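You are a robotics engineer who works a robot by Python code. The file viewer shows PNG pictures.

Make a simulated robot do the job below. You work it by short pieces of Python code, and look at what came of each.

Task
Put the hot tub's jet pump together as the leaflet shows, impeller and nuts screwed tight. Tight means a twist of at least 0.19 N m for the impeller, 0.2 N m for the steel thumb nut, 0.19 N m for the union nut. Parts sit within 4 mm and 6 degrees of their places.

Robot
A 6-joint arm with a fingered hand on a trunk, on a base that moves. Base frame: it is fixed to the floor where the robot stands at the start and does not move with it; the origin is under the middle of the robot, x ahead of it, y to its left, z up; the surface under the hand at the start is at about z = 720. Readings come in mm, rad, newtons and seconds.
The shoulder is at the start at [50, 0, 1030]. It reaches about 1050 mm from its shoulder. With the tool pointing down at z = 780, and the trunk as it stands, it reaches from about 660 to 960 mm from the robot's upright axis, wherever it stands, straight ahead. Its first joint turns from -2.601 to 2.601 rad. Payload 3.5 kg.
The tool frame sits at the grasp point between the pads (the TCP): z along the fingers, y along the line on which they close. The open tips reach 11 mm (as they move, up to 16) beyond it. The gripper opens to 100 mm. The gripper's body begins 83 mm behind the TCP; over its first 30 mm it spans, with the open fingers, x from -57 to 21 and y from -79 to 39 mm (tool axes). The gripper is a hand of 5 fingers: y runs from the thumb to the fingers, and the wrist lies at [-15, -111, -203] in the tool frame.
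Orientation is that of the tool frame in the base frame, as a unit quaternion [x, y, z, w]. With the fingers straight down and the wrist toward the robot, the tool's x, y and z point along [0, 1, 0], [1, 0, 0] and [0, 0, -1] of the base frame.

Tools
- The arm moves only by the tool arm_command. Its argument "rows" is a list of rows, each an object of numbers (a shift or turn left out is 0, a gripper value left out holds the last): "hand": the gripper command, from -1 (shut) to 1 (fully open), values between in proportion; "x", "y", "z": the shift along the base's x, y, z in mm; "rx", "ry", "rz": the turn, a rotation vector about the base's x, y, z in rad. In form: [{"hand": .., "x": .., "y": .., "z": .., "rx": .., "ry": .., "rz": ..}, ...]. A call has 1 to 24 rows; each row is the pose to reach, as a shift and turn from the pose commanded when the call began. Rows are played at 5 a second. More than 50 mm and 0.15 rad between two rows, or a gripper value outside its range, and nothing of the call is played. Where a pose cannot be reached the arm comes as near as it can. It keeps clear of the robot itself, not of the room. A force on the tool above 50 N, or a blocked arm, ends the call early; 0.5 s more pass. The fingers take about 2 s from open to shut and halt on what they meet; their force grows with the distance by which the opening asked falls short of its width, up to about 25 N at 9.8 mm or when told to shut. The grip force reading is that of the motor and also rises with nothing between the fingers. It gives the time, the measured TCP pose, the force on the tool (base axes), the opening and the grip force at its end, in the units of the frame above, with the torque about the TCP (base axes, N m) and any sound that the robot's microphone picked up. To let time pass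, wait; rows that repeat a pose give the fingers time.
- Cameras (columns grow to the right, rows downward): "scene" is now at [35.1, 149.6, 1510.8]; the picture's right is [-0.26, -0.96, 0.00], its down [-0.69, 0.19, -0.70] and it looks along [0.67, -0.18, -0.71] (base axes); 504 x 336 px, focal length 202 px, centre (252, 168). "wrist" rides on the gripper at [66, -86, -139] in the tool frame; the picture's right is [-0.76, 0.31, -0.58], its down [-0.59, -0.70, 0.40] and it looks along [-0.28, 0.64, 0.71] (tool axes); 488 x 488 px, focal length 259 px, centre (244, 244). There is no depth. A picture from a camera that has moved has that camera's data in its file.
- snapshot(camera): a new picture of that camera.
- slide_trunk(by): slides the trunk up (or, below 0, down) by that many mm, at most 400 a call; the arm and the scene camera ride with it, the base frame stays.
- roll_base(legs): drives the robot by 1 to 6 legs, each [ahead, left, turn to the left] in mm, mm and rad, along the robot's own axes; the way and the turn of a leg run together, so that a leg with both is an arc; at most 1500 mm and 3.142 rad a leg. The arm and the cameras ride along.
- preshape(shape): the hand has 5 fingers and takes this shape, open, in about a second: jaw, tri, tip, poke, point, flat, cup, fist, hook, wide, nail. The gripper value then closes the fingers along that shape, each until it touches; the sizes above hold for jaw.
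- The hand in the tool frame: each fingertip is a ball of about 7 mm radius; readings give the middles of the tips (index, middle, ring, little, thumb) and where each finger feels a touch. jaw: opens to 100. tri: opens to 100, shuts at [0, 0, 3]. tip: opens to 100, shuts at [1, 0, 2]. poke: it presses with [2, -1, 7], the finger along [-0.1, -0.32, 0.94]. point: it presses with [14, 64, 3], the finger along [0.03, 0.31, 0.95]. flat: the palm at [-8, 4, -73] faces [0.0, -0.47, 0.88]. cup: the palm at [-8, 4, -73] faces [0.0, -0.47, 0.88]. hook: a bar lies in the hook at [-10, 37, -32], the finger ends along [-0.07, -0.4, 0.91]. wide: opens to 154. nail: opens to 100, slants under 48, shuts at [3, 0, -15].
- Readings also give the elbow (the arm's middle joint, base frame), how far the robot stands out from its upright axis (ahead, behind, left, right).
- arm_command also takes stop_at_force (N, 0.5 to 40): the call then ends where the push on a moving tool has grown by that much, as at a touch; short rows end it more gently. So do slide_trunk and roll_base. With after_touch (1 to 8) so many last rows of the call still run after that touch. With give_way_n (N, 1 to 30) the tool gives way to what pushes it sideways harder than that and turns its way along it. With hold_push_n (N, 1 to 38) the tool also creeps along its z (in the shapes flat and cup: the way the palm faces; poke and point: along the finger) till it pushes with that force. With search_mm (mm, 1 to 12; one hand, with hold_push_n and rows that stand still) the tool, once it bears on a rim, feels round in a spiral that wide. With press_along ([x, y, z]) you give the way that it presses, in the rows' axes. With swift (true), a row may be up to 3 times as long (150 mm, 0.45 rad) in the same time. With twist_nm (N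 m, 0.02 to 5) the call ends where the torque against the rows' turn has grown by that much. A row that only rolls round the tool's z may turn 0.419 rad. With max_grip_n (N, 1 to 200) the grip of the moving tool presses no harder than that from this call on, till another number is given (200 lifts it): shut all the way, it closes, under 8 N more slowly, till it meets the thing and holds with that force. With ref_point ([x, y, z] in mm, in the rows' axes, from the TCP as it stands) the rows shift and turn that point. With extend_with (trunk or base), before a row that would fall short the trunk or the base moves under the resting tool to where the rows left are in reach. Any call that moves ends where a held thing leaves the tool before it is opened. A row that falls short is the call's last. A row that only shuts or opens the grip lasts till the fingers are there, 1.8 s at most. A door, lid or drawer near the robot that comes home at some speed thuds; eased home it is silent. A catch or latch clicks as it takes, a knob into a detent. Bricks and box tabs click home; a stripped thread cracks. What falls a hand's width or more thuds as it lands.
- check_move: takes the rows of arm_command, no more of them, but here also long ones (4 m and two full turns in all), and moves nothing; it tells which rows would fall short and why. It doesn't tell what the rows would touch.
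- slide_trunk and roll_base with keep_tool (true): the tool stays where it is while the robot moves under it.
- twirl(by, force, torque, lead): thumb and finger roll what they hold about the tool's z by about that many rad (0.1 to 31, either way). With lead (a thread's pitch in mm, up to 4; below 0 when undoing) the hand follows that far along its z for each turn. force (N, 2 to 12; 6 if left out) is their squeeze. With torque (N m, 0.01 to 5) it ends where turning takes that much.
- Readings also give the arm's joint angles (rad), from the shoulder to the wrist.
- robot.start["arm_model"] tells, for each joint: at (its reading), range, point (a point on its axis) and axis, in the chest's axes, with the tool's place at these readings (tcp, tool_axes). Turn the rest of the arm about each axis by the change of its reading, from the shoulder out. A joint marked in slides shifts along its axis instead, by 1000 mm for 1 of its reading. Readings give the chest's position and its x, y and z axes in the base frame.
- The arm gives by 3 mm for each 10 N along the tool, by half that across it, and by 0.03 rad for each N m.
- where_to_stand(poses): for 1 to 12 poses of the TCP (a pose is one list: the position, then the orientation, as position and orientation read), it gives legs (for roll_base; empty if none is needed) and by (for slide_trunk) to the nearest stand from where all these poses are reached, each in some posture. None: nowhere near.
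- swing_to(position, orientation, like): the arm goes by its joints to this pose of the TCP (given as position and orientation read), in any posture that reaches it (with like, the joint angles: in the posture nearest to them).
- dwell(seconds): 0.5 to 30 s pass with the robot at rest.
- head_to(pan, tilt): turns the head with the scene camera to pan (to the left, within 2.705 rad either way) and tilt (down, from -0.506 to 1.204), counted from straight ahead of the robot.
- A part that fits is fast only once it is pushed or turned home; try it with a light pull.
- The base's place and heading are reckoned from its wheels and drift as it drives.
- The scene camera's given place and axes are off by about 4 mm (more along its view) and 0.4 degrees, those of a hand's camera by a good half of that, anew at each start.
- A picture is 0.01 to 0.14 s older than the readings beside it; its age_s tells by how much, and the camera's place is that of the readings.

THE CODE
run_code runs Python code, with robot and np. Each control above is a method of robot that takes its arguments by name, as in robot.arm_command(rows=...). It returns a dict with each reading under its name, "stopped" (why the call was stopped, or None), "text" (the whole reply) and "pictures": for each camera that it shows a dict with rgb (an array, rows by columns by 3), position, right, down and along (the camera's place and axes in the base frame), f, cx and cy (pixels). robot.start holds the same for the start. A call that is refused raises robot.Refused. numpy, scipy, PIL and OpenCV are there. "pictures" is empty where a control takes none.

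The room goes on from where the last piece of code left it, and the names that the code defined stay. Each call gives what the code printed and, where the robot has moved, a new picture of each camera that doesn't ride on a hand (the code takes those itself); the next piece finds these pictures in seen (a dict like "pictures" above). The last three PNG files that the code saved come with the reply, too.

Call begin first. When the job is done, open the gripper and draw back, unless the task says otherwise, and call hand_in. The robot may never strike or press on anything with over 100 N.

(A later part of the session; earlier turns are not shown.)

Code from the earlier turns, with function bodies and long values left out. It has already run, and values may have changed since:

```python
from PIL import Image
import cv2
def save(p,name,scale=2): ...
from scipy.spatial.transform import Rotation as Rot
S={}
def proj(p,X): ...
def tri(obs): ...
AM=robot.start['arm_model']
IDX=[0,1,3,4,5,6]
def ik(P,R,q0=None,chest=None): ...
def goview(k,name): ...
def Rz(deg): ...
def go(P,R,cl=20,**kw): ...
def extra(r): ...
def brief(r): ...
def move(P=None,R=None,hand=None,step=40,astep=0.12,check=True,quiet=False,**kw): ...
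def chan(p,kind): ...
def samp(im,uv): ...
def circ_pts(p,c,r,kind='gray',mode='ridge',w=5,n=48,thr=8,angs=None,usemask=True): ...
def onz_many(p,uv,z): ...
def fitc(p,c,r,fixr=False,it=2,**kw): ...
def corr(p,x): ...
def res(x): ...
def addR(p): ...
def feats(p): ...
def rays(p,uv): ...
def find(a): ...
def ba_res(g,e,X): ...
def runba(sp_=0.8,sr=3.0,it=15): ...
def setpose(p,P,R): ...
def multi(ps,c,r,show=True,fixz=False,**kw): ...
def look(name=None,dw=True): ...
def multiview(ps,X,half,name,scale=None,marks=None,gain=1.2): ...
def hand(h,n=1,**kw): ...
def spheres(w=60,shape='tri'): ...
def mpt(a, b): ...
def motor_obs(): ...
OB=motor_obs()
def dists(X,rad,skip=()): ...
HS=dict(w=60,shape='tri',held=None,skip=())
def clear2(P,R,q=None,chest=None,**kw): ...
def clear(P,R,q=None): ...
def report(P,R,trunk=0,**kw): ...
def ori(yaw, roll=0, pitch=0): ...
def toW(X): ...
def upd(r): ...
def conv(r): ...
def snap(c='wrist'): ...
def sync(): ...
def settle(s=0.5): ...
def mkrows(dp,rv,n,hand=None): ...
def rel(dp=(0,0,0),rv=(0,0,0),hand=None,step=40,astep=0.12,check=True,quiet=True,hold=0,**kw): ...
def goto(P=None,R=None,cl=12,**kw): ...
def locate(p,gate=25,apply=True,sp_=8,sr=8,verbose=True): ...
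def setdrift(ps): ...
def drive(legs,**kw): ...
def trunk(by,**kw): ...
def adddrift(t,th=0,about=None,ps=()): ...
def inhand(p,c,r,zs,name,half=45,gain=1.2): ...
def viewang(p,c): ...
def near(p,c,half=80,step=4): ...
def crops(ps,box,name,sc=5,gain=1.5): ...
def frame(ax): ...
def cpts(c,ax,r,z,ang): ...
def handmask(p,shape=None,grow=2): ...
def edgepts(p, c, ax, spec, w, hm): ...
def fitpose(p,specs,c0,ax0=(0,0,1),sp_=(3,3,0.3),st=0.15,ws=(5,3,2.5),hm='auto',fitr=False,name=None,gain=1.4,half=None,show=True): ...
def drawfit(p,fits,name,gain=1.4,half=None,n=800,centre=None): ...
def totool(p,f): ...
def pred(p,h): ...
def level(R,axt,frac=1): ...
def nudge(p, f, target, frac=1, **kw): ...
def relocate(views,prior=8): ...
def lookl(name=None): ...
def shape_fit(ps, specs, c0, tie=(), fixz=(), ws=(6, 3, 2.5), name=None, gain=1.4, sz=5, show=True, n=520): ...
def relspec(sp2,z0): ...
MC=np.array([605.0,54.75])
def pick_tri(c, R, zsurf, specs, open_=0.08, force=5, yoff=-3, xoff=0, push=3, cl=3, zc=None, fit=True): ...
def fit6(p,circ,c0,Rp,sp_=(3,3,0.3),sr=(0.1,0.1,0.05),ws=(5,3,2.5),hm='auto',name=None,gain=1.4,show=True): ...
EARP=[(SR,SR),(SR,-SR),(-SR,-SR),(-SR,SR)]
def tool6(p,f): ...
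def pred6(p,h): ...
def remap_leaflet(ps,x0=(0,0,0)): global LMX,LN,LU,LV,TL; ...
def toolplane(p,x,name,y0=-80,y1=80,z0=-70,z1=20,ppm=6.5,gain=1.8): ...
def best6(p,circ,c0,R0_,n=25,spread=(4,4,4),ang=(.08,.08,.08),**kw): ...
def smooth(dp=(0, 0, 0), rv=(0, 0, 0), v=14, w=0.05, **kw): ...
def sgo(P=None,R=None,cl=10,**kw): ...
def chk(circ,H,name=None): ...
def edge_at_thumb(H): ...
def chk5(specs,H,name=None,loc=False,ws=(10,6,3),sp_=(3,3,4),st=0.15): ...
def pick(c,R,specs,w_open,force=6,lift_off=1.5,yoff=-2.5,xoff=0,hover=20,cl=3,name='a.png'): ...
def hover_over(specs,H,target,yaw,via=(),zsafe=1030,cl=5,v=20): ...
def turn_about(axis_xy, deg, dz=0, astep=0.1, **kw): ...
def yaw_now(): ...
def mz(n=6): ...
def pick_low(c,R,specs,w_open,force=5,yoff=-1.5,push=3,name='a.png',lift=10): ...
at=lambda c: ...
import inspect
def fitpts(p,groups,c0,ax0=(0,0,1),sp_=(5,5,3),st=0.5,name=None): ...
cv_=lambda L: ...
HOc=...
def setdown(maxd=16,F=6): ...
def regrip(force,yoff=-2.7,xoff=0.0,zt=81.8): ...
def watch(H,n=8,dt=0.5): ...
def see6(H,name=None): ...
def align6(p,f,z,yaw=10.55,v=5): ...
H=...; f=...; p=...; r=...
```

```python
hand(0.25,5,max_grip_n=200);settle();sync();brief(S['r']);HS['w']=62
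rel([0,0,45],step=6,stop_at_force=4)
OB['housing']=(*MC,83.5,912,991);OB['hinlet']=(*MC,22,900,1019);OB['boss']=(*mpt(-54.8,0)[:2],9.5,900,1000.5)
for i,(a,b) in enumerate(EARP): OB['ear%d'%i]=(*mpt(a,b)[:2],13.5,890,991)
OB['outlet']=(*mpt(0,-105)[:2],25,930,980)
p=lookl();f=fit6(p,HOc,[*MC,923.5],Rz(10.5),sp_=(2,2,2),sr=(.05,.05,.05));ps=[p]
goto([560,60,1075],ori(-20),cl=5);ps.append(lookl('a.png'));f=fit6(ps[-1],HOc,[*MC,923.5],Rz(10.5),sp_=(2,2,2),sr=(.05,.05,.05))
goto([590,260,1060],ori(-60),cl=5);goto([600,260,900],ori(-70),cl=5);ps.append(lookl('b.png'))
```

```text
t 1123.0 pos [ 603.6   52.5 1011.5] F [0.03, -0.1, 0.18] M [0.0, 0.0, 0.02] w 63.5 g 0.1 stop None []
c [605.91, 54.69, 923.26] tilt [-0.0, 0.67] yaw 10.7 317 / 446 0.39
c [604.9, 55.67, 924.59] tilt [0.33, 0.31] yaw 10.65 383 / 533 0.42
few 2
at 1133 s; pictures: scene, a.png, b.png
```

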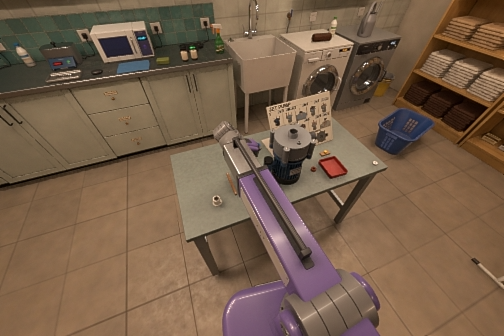

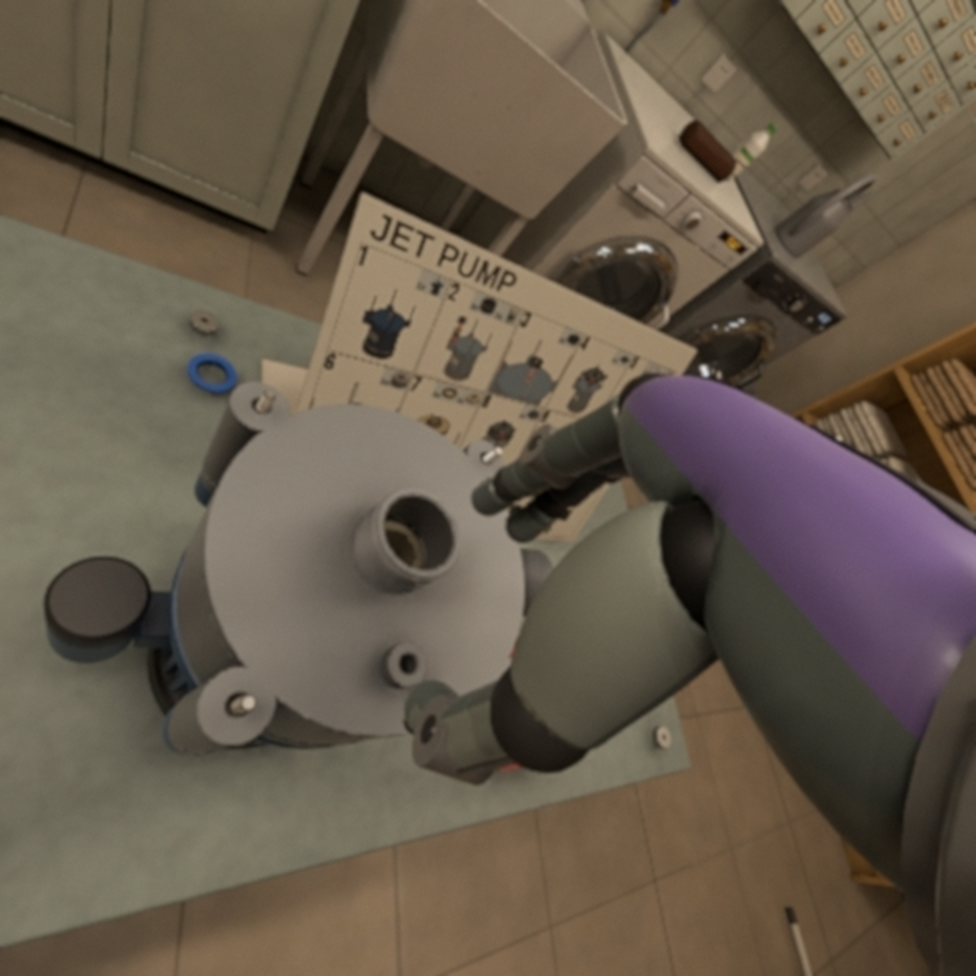

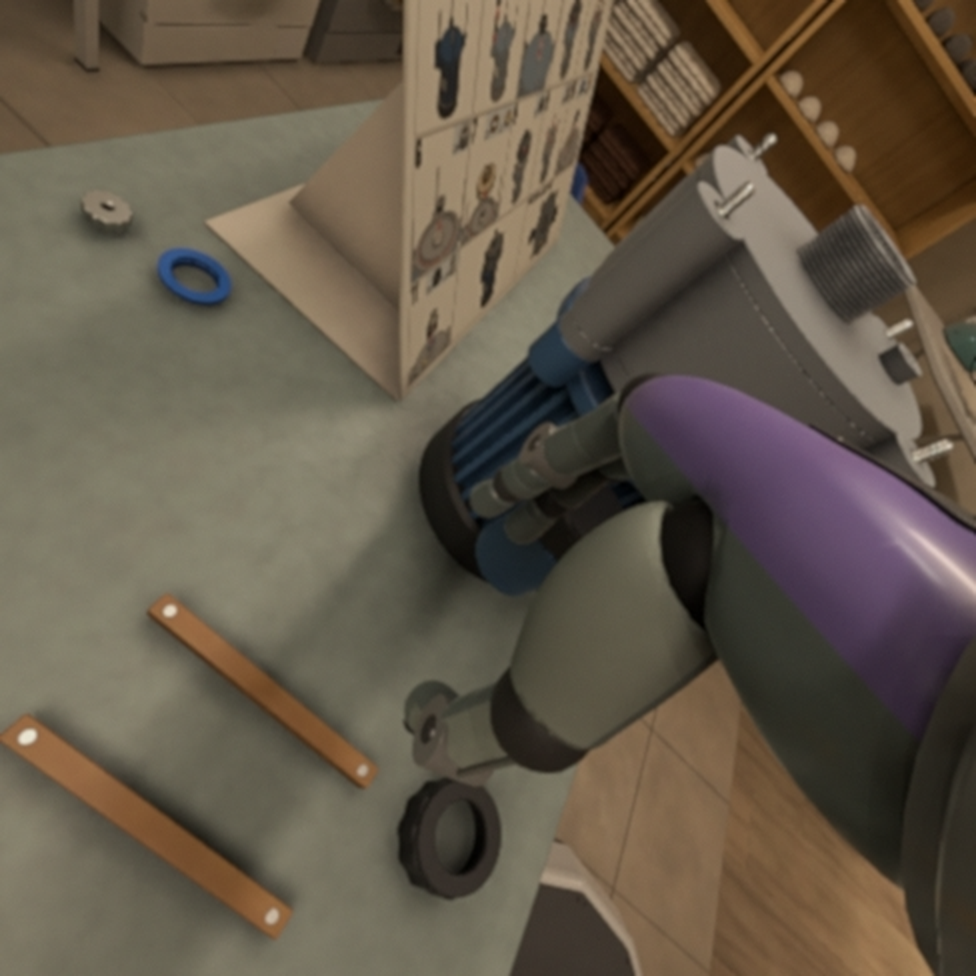

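```python
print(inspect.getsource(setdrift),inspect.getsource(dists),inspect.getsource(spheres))
print([AM['range'][i] for i in IDX])
def reach(rad,z,yaw,cz=1100):
    ch=(np.array([0,0,cz]),np.eye(3));q,e=ik(np.array([rad,0,z]),ori(yaw),[0,1.7,0,0.15,0,-1.2,0],ch)
    lo=np.array([AM['range'][i][0] for i in IDX]);hi=np.array([AM['range'][i][1] for i in IDX])
    return e<1 and min((q[IDX]-lo).min(),(hi-q[IDX]).min())>0.03
for cz in (1030,1100,1200):
  for z in (735,1010):
    for yaw in (-60,-30,0,30,60):
        ok=[r_ for r_ in range(500,1080,20) if reach(r_,z,yaw,cz)];print(cz,z,yaw,(ok[0],ok[-1]) if ok else None,end=' | ')
    print()
```

```text
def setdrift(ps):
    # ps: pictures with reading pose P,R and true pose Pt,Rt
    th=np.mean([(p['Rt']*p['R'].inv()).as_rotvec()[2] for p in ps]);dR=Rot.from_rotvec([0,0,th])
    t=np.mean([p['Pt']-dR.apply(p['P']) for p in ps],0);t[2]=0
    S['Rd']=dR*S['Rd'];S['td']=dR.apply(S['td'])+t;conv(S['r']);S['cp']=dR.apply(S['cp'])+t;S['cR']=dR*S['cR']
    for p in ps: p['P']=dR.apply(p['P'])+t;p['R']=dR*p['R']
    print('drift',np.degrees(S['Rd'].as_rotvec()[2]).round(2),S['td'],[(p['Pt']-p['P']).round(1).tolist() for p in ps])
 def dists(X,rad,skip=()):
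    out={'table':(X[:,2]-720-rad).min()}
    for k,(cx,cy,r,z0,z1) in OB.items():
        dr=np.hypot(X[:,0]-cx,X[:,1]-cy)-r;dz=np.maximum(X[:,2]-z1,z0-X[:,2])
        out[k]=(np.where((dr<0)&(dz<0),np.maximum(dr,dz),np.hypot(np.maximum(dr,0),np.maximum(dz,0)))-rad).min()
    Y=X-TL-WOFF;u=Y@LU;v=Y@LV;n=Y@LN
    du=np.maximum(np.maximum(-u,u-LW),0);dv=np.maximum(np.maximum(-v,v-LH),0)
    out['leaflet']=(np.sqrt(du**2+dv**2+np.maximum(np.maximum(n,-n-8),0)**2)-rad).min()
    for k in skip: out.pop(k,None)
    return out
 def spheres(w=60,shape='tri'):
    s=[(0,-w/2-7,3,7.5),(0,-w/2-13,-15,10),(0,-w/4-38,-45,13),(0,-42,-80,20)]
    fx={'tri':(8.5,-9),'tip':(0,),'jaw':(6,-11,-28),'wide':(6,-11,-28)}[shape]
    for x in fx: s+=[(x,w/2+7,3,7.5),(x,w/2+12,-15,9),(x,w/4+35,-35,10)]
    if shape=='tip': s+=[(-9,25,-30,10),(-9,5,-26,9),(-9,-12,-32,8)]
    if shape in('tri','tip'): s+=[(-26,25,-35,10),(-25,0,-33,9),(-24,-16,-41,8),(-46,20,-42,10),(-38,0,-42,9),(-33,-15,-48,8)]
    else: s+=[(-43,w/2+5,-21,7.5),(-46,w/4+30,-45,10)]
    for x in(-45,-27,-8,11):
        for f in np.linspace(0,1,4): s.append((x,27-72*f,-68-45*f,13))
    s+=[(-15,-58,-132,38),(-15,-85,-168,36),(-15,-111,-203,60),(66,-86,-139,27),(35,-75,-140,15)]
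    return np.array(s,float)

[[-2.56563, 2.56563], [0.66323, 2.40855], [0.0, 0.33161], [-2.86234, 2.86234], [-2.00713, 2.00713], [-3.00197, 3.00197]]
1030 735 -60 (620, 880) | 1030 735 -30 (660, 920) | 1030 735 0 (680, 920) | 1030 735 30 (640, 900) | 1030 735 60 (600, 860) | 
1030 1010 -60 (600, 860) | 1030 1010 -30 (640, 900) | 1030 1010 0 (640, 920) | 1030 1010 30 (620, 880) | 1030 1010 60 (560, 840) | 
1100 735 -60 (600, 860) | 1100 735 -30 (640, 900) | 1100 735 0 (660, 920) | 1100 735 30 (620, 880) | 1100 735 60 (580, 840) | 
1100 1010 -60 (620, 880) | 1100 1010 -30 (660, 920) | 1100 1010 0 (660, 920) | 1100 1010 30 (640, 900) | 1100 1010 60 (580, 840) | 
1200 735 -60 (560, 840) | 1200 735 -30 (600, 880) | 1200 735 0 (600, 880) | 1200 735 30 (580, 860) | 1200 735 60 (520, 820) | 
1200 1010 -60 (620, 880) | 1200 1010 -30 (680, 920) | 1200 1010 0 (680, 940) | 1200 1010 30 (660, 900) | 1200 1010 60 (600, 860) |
at 1133 s; pictures: none, as the robot has not moved
```

```python
goto([620,300,1130],ori(-30),cl=5)
drive([[128,70,0]])
ps=relocate([([740,130,1110],ori(-10)),([720,60,1090],ori(-5))])
save(ps[1],'a.png')
```

```text
t 1136.8 pos [ 744.2  369.1 1128.9] F [0.1, -0.4, 0.3] M [0.02, -0.03, 0.0] w 63.5 g 0.0 stop None []
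[37.2, 293.3, 0.014]
locate 100 / 110 d [-1.3 -2.4  0.3 -1.4  0.1 -1.5] sig [0.3 0.3 0.7]
locate 156 / 172 d [-1.9 -2.3 -0.2  1.2 -0.5 -0.7] sig [0.2 0.1 0.3]
drift -0.7 [-2.1 -4.3  0. ] [[0.3, -0.1, 0.3], [-0.3, 0.1, -0.2]]
at 1143 s; pictures: scene, a.png
```

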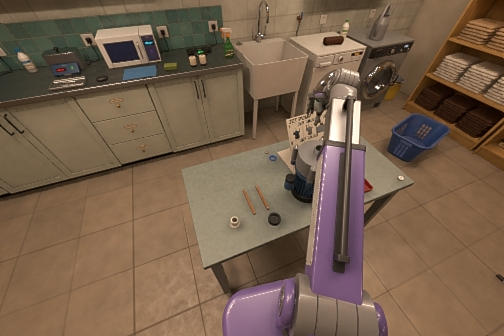

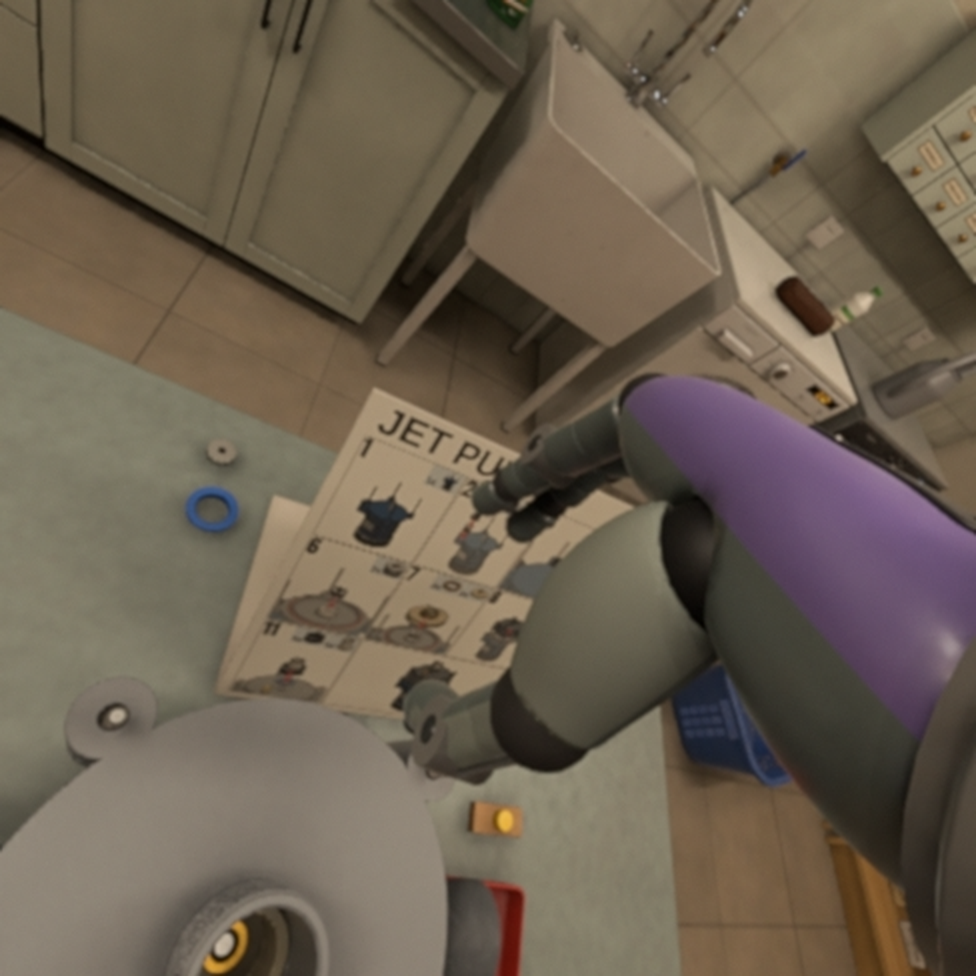

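```python
for y in (-60,-45,-30,-15): report([915,184,733],ori(y))
goto([780,260,1100],ori(-30));NV=[]
for P,y in [([830,250,850],-30),([860,230,780],-30),([880,250,770],-60),([870,200,775],-10),([912,186,770],-35)]:
    try:
        goto(P,ori(y),cl=8);NV.append(look())
    except Exception as e: print(P,y,e)
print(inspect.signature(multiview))
ims=[]
for p in NV:
    for c_ in ([915,184,726],[858,160,724]):
        u=proj(p,np.array(c_));h=36;Mx=np.array([[5,0,(h-u[0])*5],[0,5,(h-u[1])*5]]);ims.append(np.clip(cv2.warpAffine(p['rgb'],Mx,(360,360),flags=cv2.INTER_CUBIC)*1.4,0,255).astype(np.uint8))
Image.fromarray(np.vstack([np.hstack(ims[0::2]),np.hstack(ims[1::2])])).save('a.png')
```

```text
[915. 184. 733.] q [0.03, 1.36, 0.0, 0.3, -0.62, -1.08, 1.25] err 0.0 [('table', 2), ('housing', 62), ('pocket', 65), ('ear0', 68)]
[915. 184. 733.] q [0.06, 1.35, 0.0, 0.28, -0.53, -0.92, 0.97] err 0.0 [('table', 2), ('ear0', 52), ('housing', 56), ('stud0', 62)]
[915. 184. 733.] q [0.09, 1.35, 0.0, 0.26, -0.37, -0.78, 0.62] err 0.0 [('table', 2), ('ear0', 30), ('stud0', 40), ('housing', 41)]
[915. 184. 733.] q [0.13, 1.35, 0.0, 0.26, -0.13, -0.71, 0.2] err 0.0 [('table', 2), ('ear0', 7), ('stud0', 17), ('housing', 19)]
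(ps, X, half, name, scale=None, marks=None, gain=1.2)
at 1157 s; pictures: scene, a.png
```

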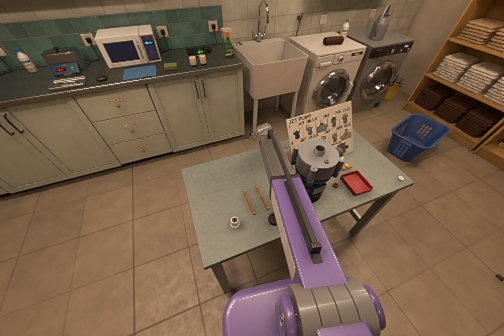

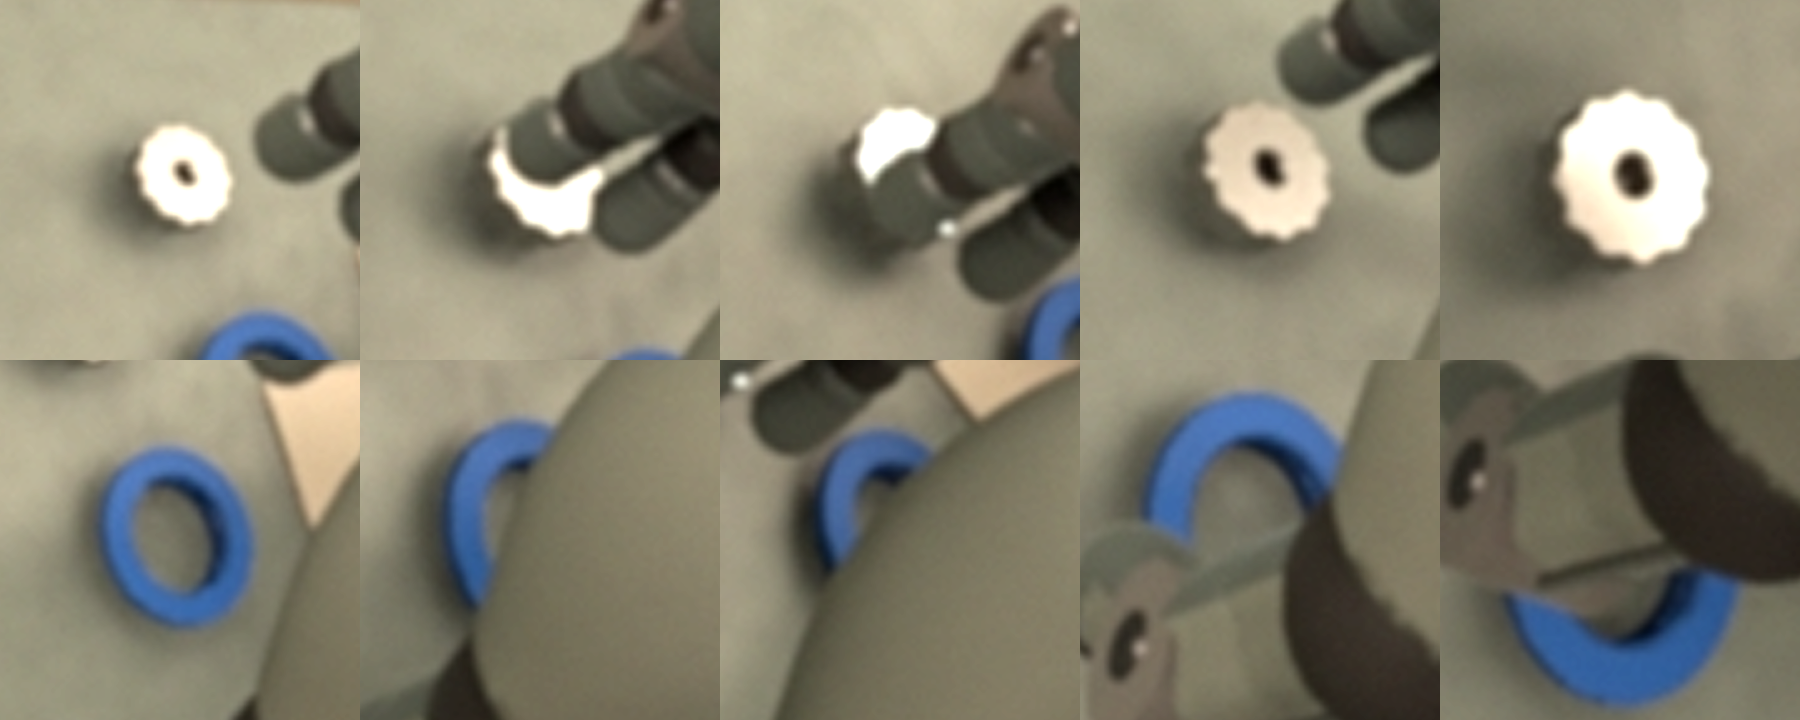

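```python
goto([860,260,800],ori(-35))
for P,y,t in [([835,225,765],-25,-32),([850,260,765],-45,-32)]:
    R=ori(y)*Rot.from_rotvec([np.radians(t),0,0]);report(P,R)
    try:
        goto(P,R,cl=8);NV.append(look())
    except Exception as e: print(P,y,e)
ims=[]
for p in NV[5:]:
    print(p['position'])
    for c_ in ([915,184,726],[858,160,724]):
        u=proj(p,np.array(c_));h=36;Mx=np.array([[7,0,(h-u[0])*7],[0,7,(h-u[1])*7]]);ims.append(np.clip(cv2.warpAffine(p['rgb'],Mx,(504,504),flags=cv2.INTER_CUBIC)*1.5,0,255).astype(np.uint8))
Image.fromarray(np.vstack([np.hstack(ims[0::2]),np.hstack(ims[1::2])])).save('a.png')
```

```text
[835. 225. 765.] q [-0.01, 1.19, 0.0, 0.12, -1.52, -0.42, 1.69] err 0.0 [('table', 15), ('pocket', 57), ('leaflet', 86), ('ear0', 93)]
[850. 260. 765.] q [-0.16, 1.22, 0.0, 0.18, -1.37, -0.89, 1.73] err 0.0 [('table', 15), ('tail', 105), ('pocket', 122), ('leaflet', 133)]
[729.5 348.4 836.4]
[792.6 410.8 837.1]
at 1163 s; pictures: scene, a.png
```

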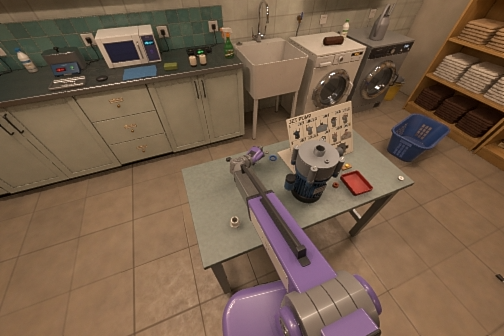

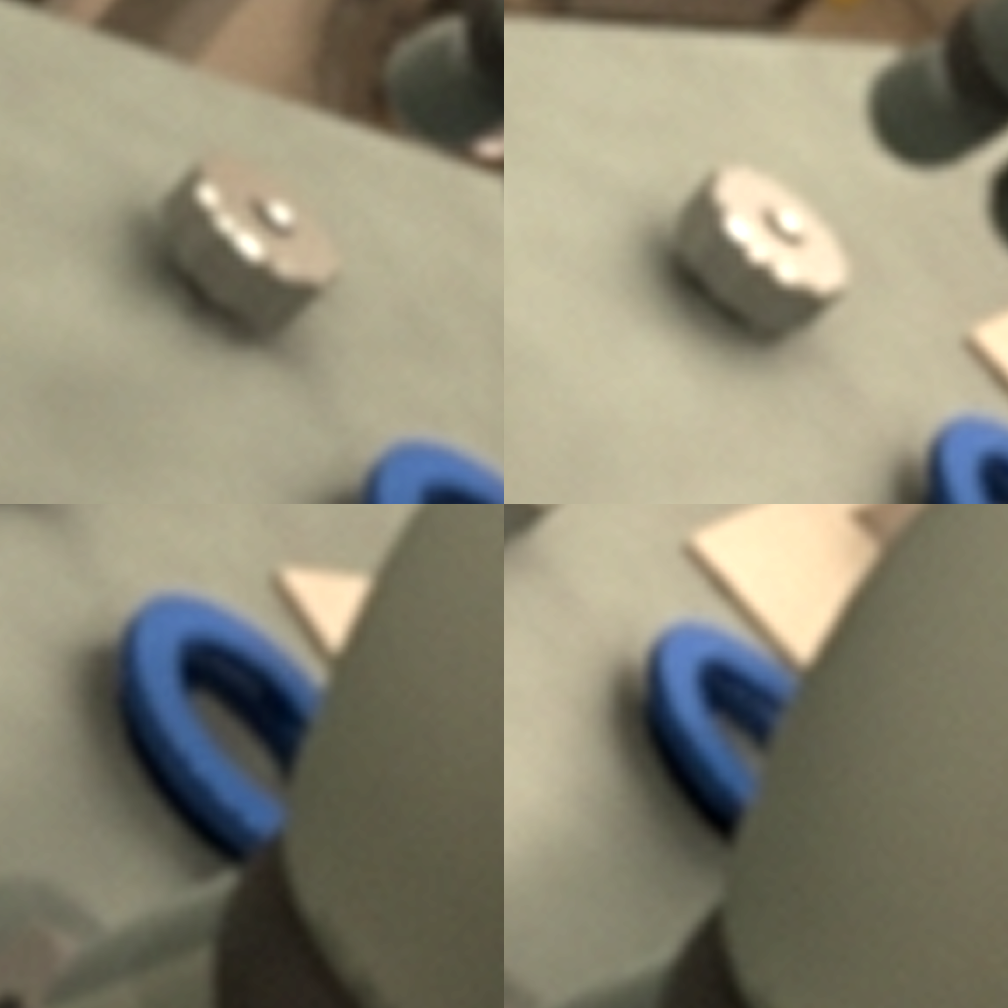

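```python
V=[NV[i] for i in (4,3,5,6,0)]
X,e_=tri([(NV[0],*(proj(NV[0],np.array([915,184,726]))+(np.array([184,172])-180)/5)),(NV[3],*(proj(NV[3],np.array([915,184,726]))+(np.array([190,167])-180)/5)),(NV[4],*(proj(NV[4],np.array([915,184,726]))+(np.array([194,173])-180)/5)),(NV[5],*(proj(NV[5],np.array([915,184,726]))+(np.array([276,214])-252)/7)),(NV[6],*(proj(NV[6],np.array([915,184,726]))+(np.array([282,222])-252)/7))]);print(X,e_)
NA,sp=shape_fit(V,[(12.3,X[2],'all',180,'gray',-1),(3,X[2],'near',80,'gray',1),(12.3,X[2]-10,'near',50,'gray',0)],X,tie=[(0,1,'z'),(0,2,'r')],ws=(3,2.5),name='a.png',gain=1.2)
GK,spg=shape_fit([NV[i] for i in (0,3,5,4,6,1)],[(20.5,727,'far',100,'blue',-1),(13.5,727,'near',70,'blue',1),(20.5,724.5,'near',60,'blue',-1),(13.5,720.5,'far',50,'blue',1)],(858,160),tie=[(0,1,'z'),(0,2,'r'),(1,3,'r')],ws=(6,3,2.5),name='b.png',gain=1.4)
```

```text
[913.7 186.7 734. ] [[0.7, -0.1], [0.2, -0.3], [-0.7, 0.9], [-0.1, 0.1], [-0.4, -0.2]]
xy [913.96, 184.95] [(12.8, 731.8), (3.0, 731.8), (12.8, 723.0)] med 0.27 510
xy [858.23, 161.57] [(21.6, 729.0), (15.1, 729.0), (21.6, 725.5), (15.1, 720.5)] med 0.25 291
at 1163 s; pictures: a.png, b.png
```

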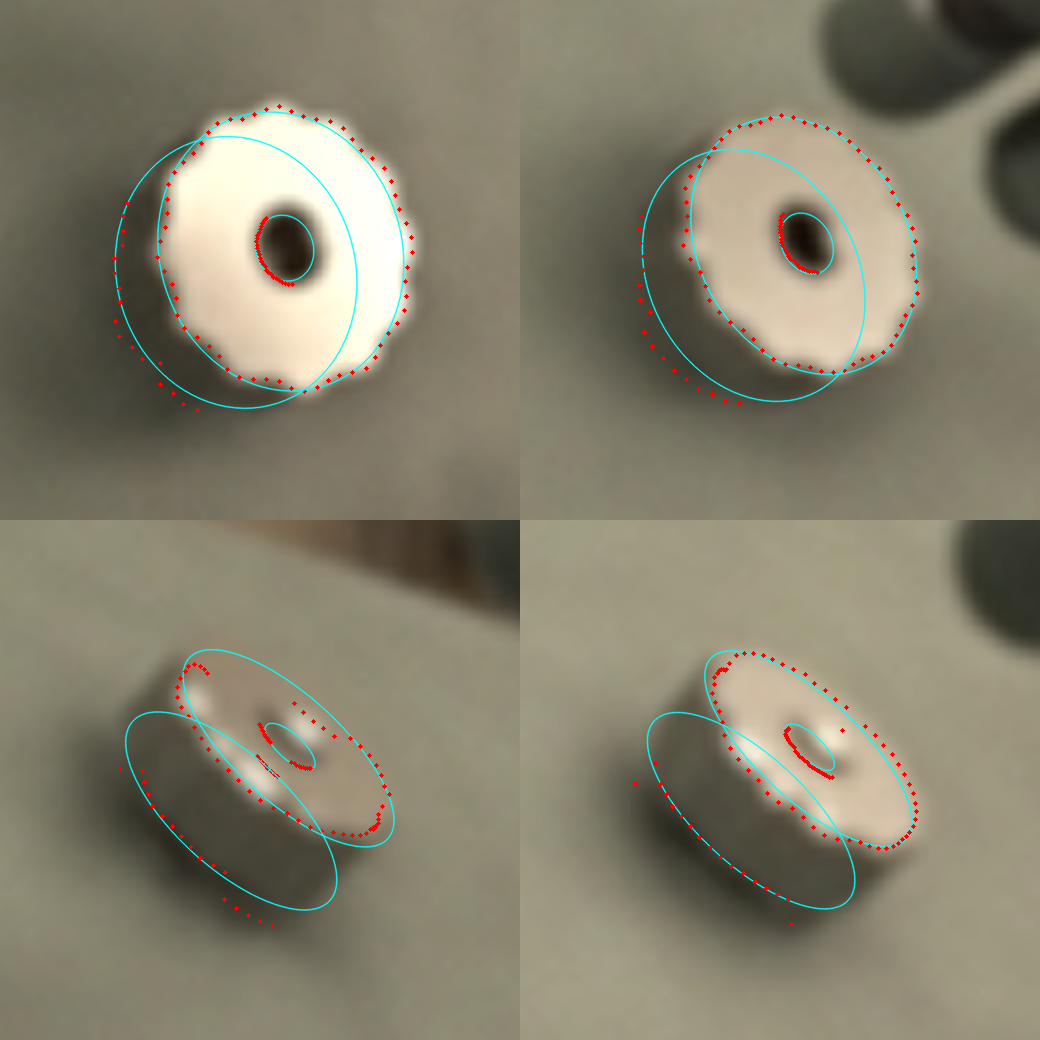

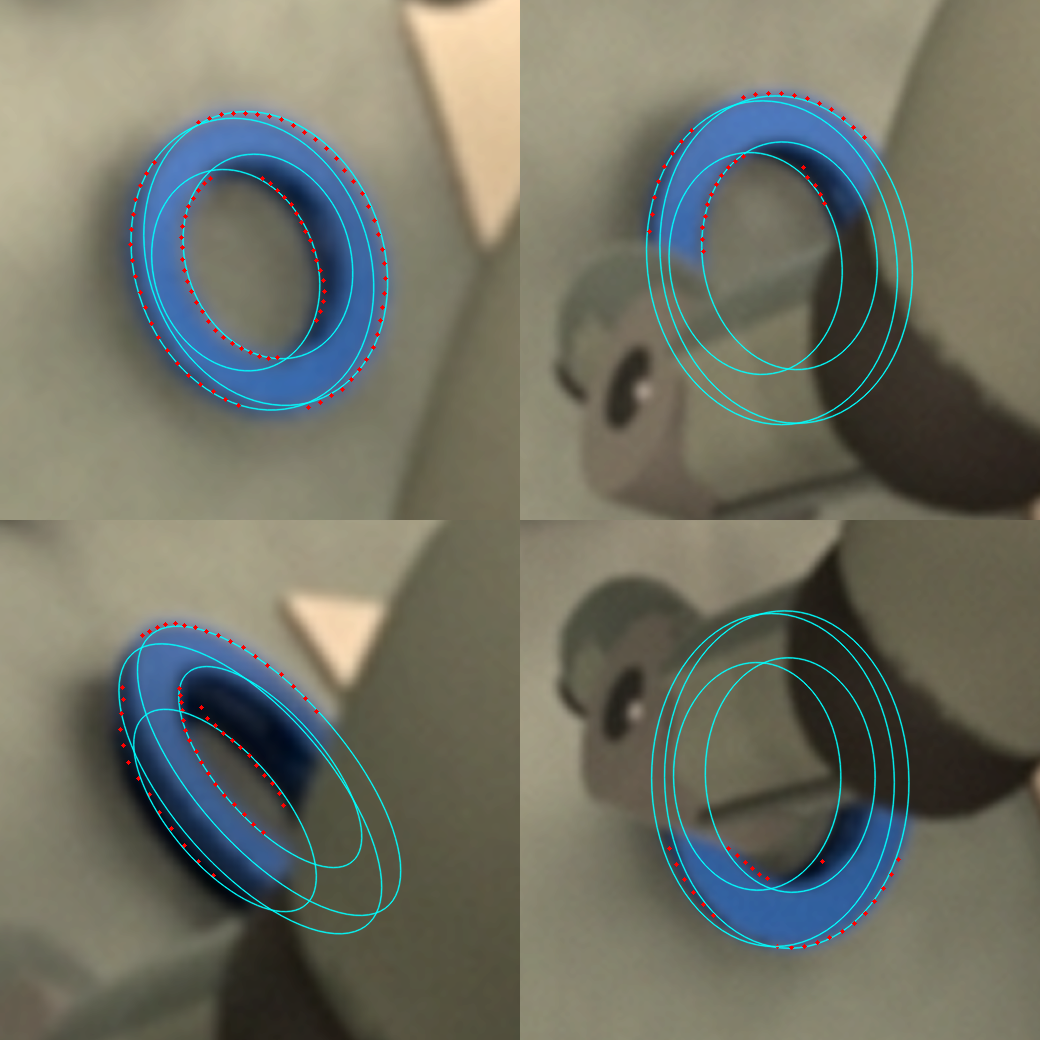

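```python
NUs=[(12.8,11.3,'all',180,'gray',0),(3.1,11.3,'near',80,'gray',1),(12.8,2.5,'near',50,'gray',0)]
goto([880,240,800],ori(-35),cl=8)
p,f,H=pick([*NA,720.5],ori(-35),NUs,38,force=7,lift_off=0.8,yoff=-2.0,hover=20,cl=3);save(p,'b.png')
```

```text
c [914.0, 185.26, 720.51] tilt deg [0.0, -0.0] r  56 / 90 med 0.48
t 1174.7 pos [914.4 185.5 732.6] F [-0.3, 1.0, 1.1] M [0.02, 0.02, -0.04] w 37.9 g 0.1 stop stopped in row 11: the force on the tool changed by as much as was asked; the commanded pose now lies on the row's line, as far along as the tool got ['touch: [-, -, -, -, [3.8, -29.8, 12.6]]', "stopped in row 11: the force on the tool changed by as much as was asked; the commanded pose now lies on the row's line, as far along as the tool got"]
touch z 732.6000000000001
c [914.05, 185.27, 720.53] tilt deg [-0.0, -0.0] r  63 / 97 med 0.53
before [-0.4 -2.3 11.3]
t 1178.2 pos [915.8 184.2 732.4] F [0.3, 0.11, -0.4] M [-0.03, -0.02, 0.0] w 19.3 g 6.7 stop None ['touch: [[6.2, 10.6, 4.6], [-7.4, 11.7, 3.3], -, -, [-1.7, -12.7, 3.4]]']
c [916.43, 182.86, 720.53] tilt deg [0.4, 0.5] r  70 / 85 med 0.37
c [914.46, 183.94, 734.77] tilt deg [2.3, 0.7] r  64 / 83 med 0.31
  in hand [-1.35, 0.43, 11.25] [2.  1.7] [0.2, -0.41, -0.83] 17.6 7.1 ['touch: [[6.1, 10.6, 4.0], [-6.8, 11.3, 3.0], -, -, [-0.9, -12.6, 3.6]]']
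at 1180 s; pictures: scene, a.png, b.png
```

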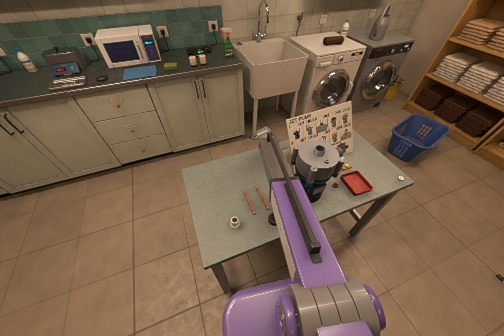

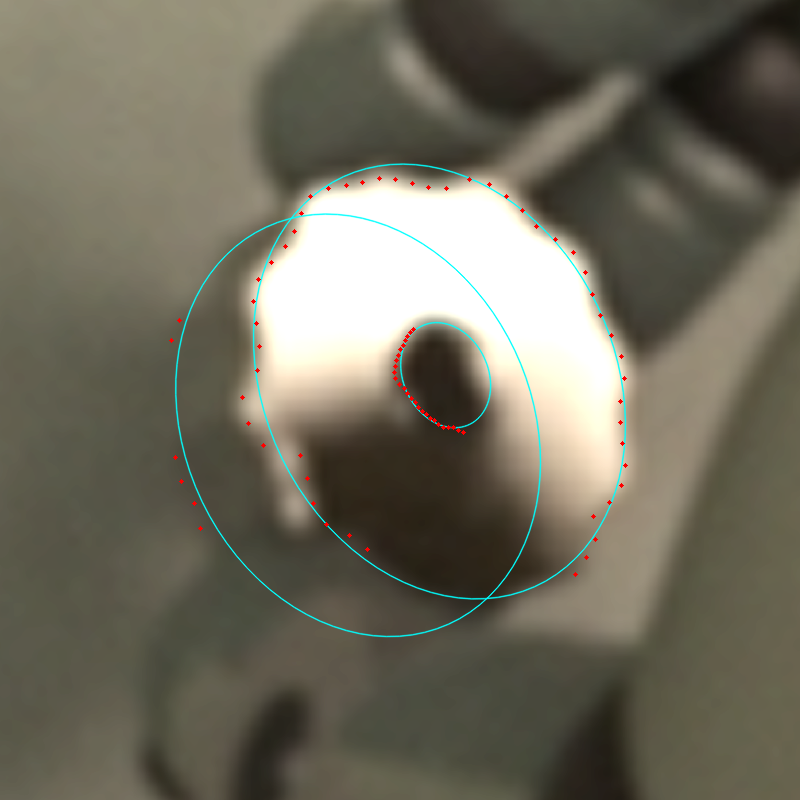

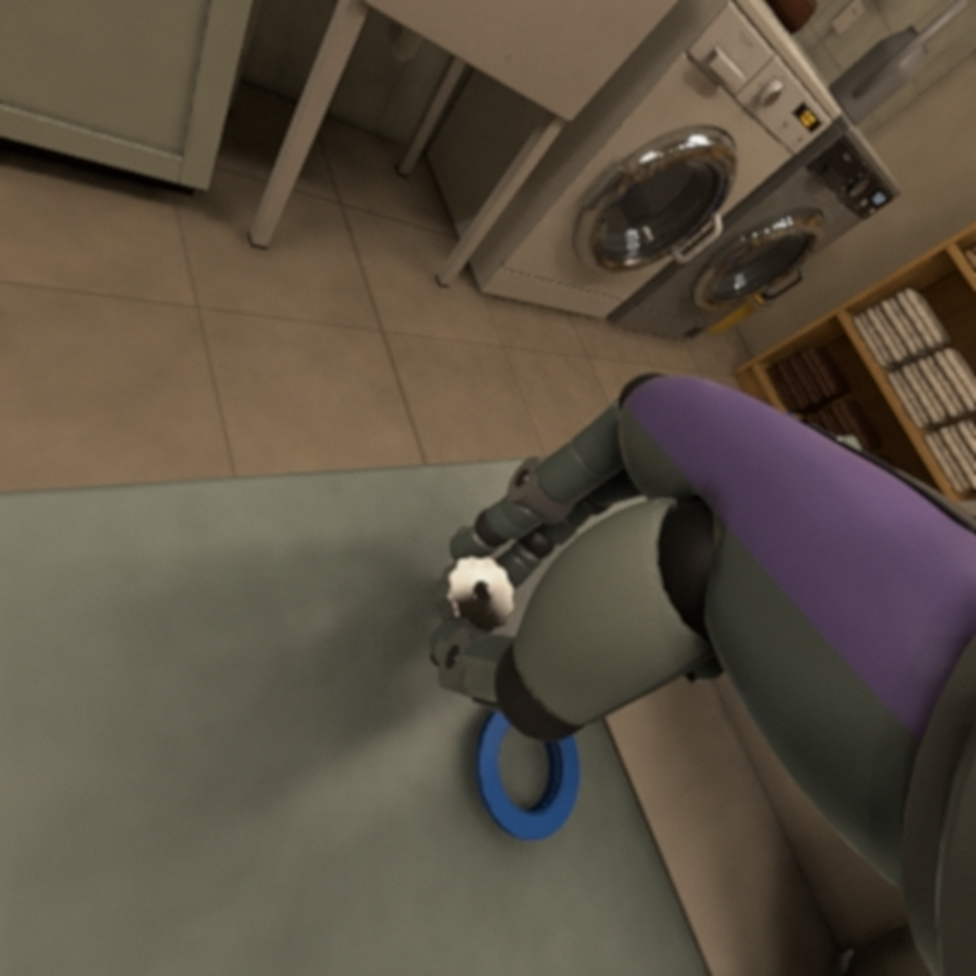

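```python
ST=[np.array(OB['stud%d'%i][:2]) for i in range(4)];print(ST)
HS['w']=26;HS['held']=np.array([[-1,0,5,10.]]);HS['skip']=('table',)
sgo(S['cp']+[-10,30,70],cl=None,v=20)
sgo([830,270,1080],ori(-35),v=30);sgo([720,80,1090],ori(-25),v=30)
Rt=ori(-25);sgo(np.r_[ST[1],1029]-Rt.apply(H[0]),Rt,v=20,cl=4)
p,f,H=chk5(NUs,H,name='a.png',loc=True,ws=(5,3),sp_=(1,1,0.5),st=0.03);save(p,'b.png')
g=fit6(p,HOc,[*MC,923.5],Rz(10.5),sp_=(2,2,2),sr=(.05,.05,.05),name='c.png')
```

```text
[array([657.4, 131.1]), array([681.2,   2.3]), array([552.4, -21.5]), array([528.6, 107.3])]
c [681.55, 0.83, 1027.37] tilt deg [1.5, 1.5] r  63 / 87 med 0.41
  in hand [-1.73, -0.02, 11.3] [1.9 0.7] [0.15, -0.11, -0.58] 16.5 7.2 ['touch: [[5.8, 10.7, 3.8], [-7.0, 11.2, 3.9], -, -, [-2.0, -13.5, 3.4]]']
c [605.44, 55.03, 923.7] tilt [0.18, 0.32] yaw 10.89 145 / 215 0.32
at 1191 s; pictures: scene, a.png, b.png, c.png
```

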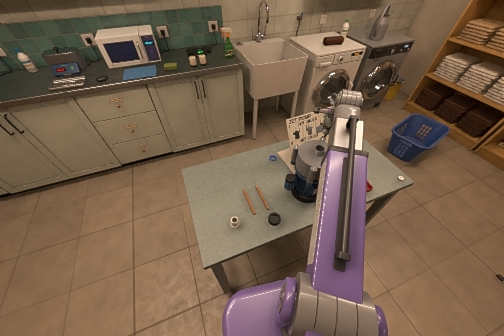

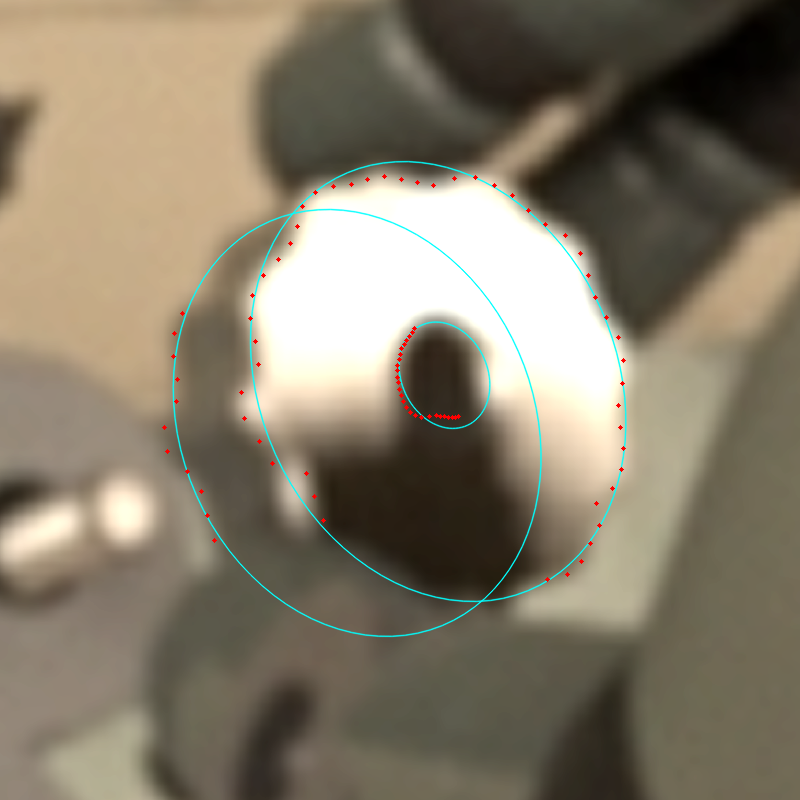

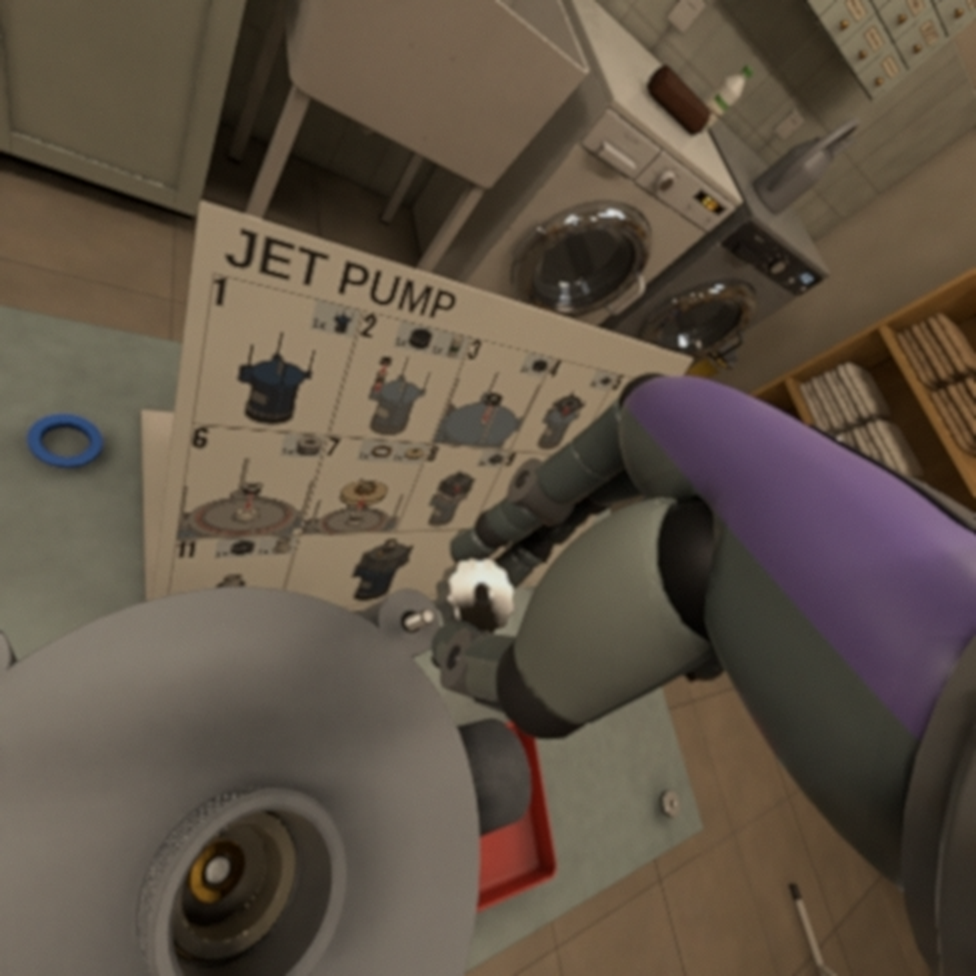

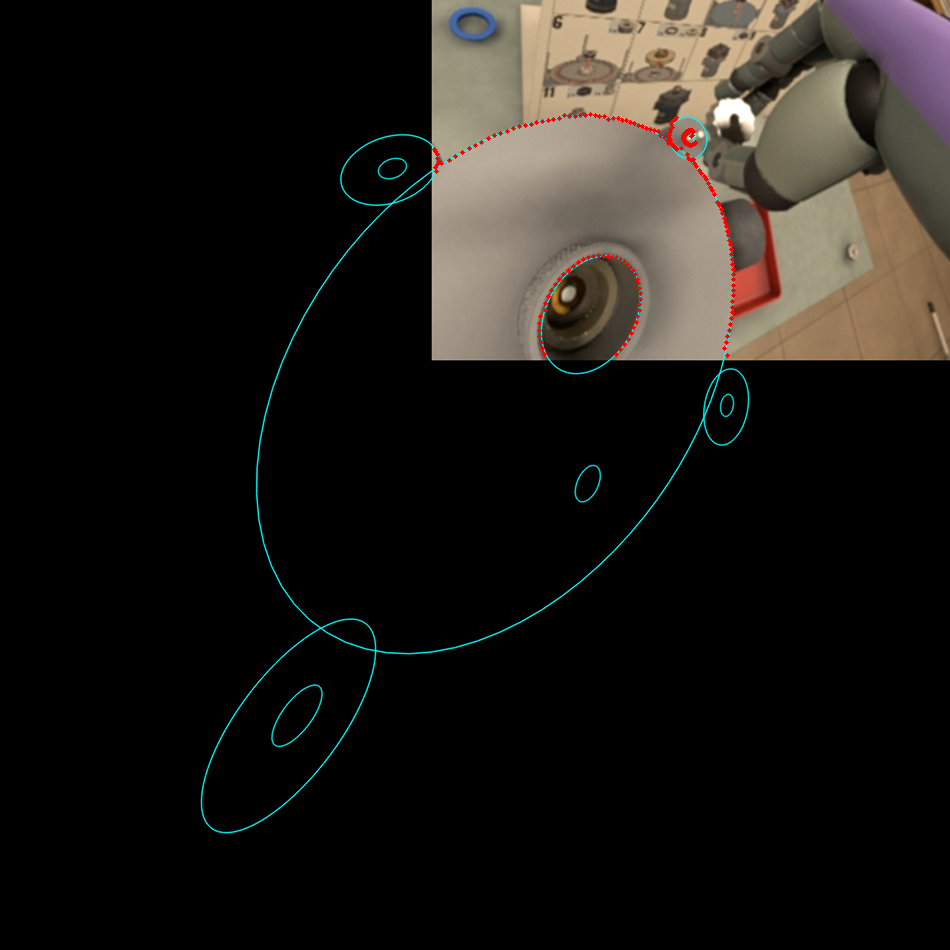

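```python
def showstud(p,i,name,f=None,half=32):
    e=dict(c=np.r_[ST[i],0.],ax=np.array([0,0,1.]),r=[3,3,13.1],specs=[(3,1004),(3,990.5),(13.1,990.5)],E=[(None,[])]*3)
    return drawfit(p,[e]+([f] if f else []),name,1.0,half=half,centre=proj(p,np.r_[ST[i],1010]))
showstud(p,1,'a.png',f)
def nut_to(p,f,H,i,z,frac=0.0):
    nudge(p,f,[*ST[i],z],frac=frac,step=5)
    return chk5(NUs,H,loc=True,ws=(3,2.5),sp_=(0.7,0.7,0.3),st=0.02)
p,f,H=nut_to(p,f,H,1,1009,0.5);p,f,H=nut_to(p,f,H,1,1006.5);showstud(p,1,'b.png',f);
```

```text
nudge [ -0.5   1.4 -18.3] [ 0.8 -0.7  0. ]
c [681.59, 2.51, 1010.2] tilt deg [-0.2, 1.1] r  56 / 81 med 0.43
  in hand [-1.72, -0.09, 11.31] [2.1 0. ] [-0.35, 0.11, -0.57] 16.5 7.1 ['touch: [[6.1, 10.6, 4.0], [-6.7, 10.0, 3.4], -, -, [-2.3, -12.9, 2.7]]']
nudge [-0.3 -0.2 -3.7] [0. 0. 0.]
c [681.94, 3.23, 1006.43] tilt deg [-0.7, 1.6] r  59 / 82 med 0.44
  in hand [-1.23, -0.18, 11.35] [ 2.3 -0.7] [0.35, 0.5, -0.39] 16.8 7.2 ['touch: [[5.9, 10.0, 4.3], [-7.2, 11.7, 3.7], -, -, [-0.6, -13.7, 2.4]]']
at 1194 s; pictures: scene, a.png, b.png
```

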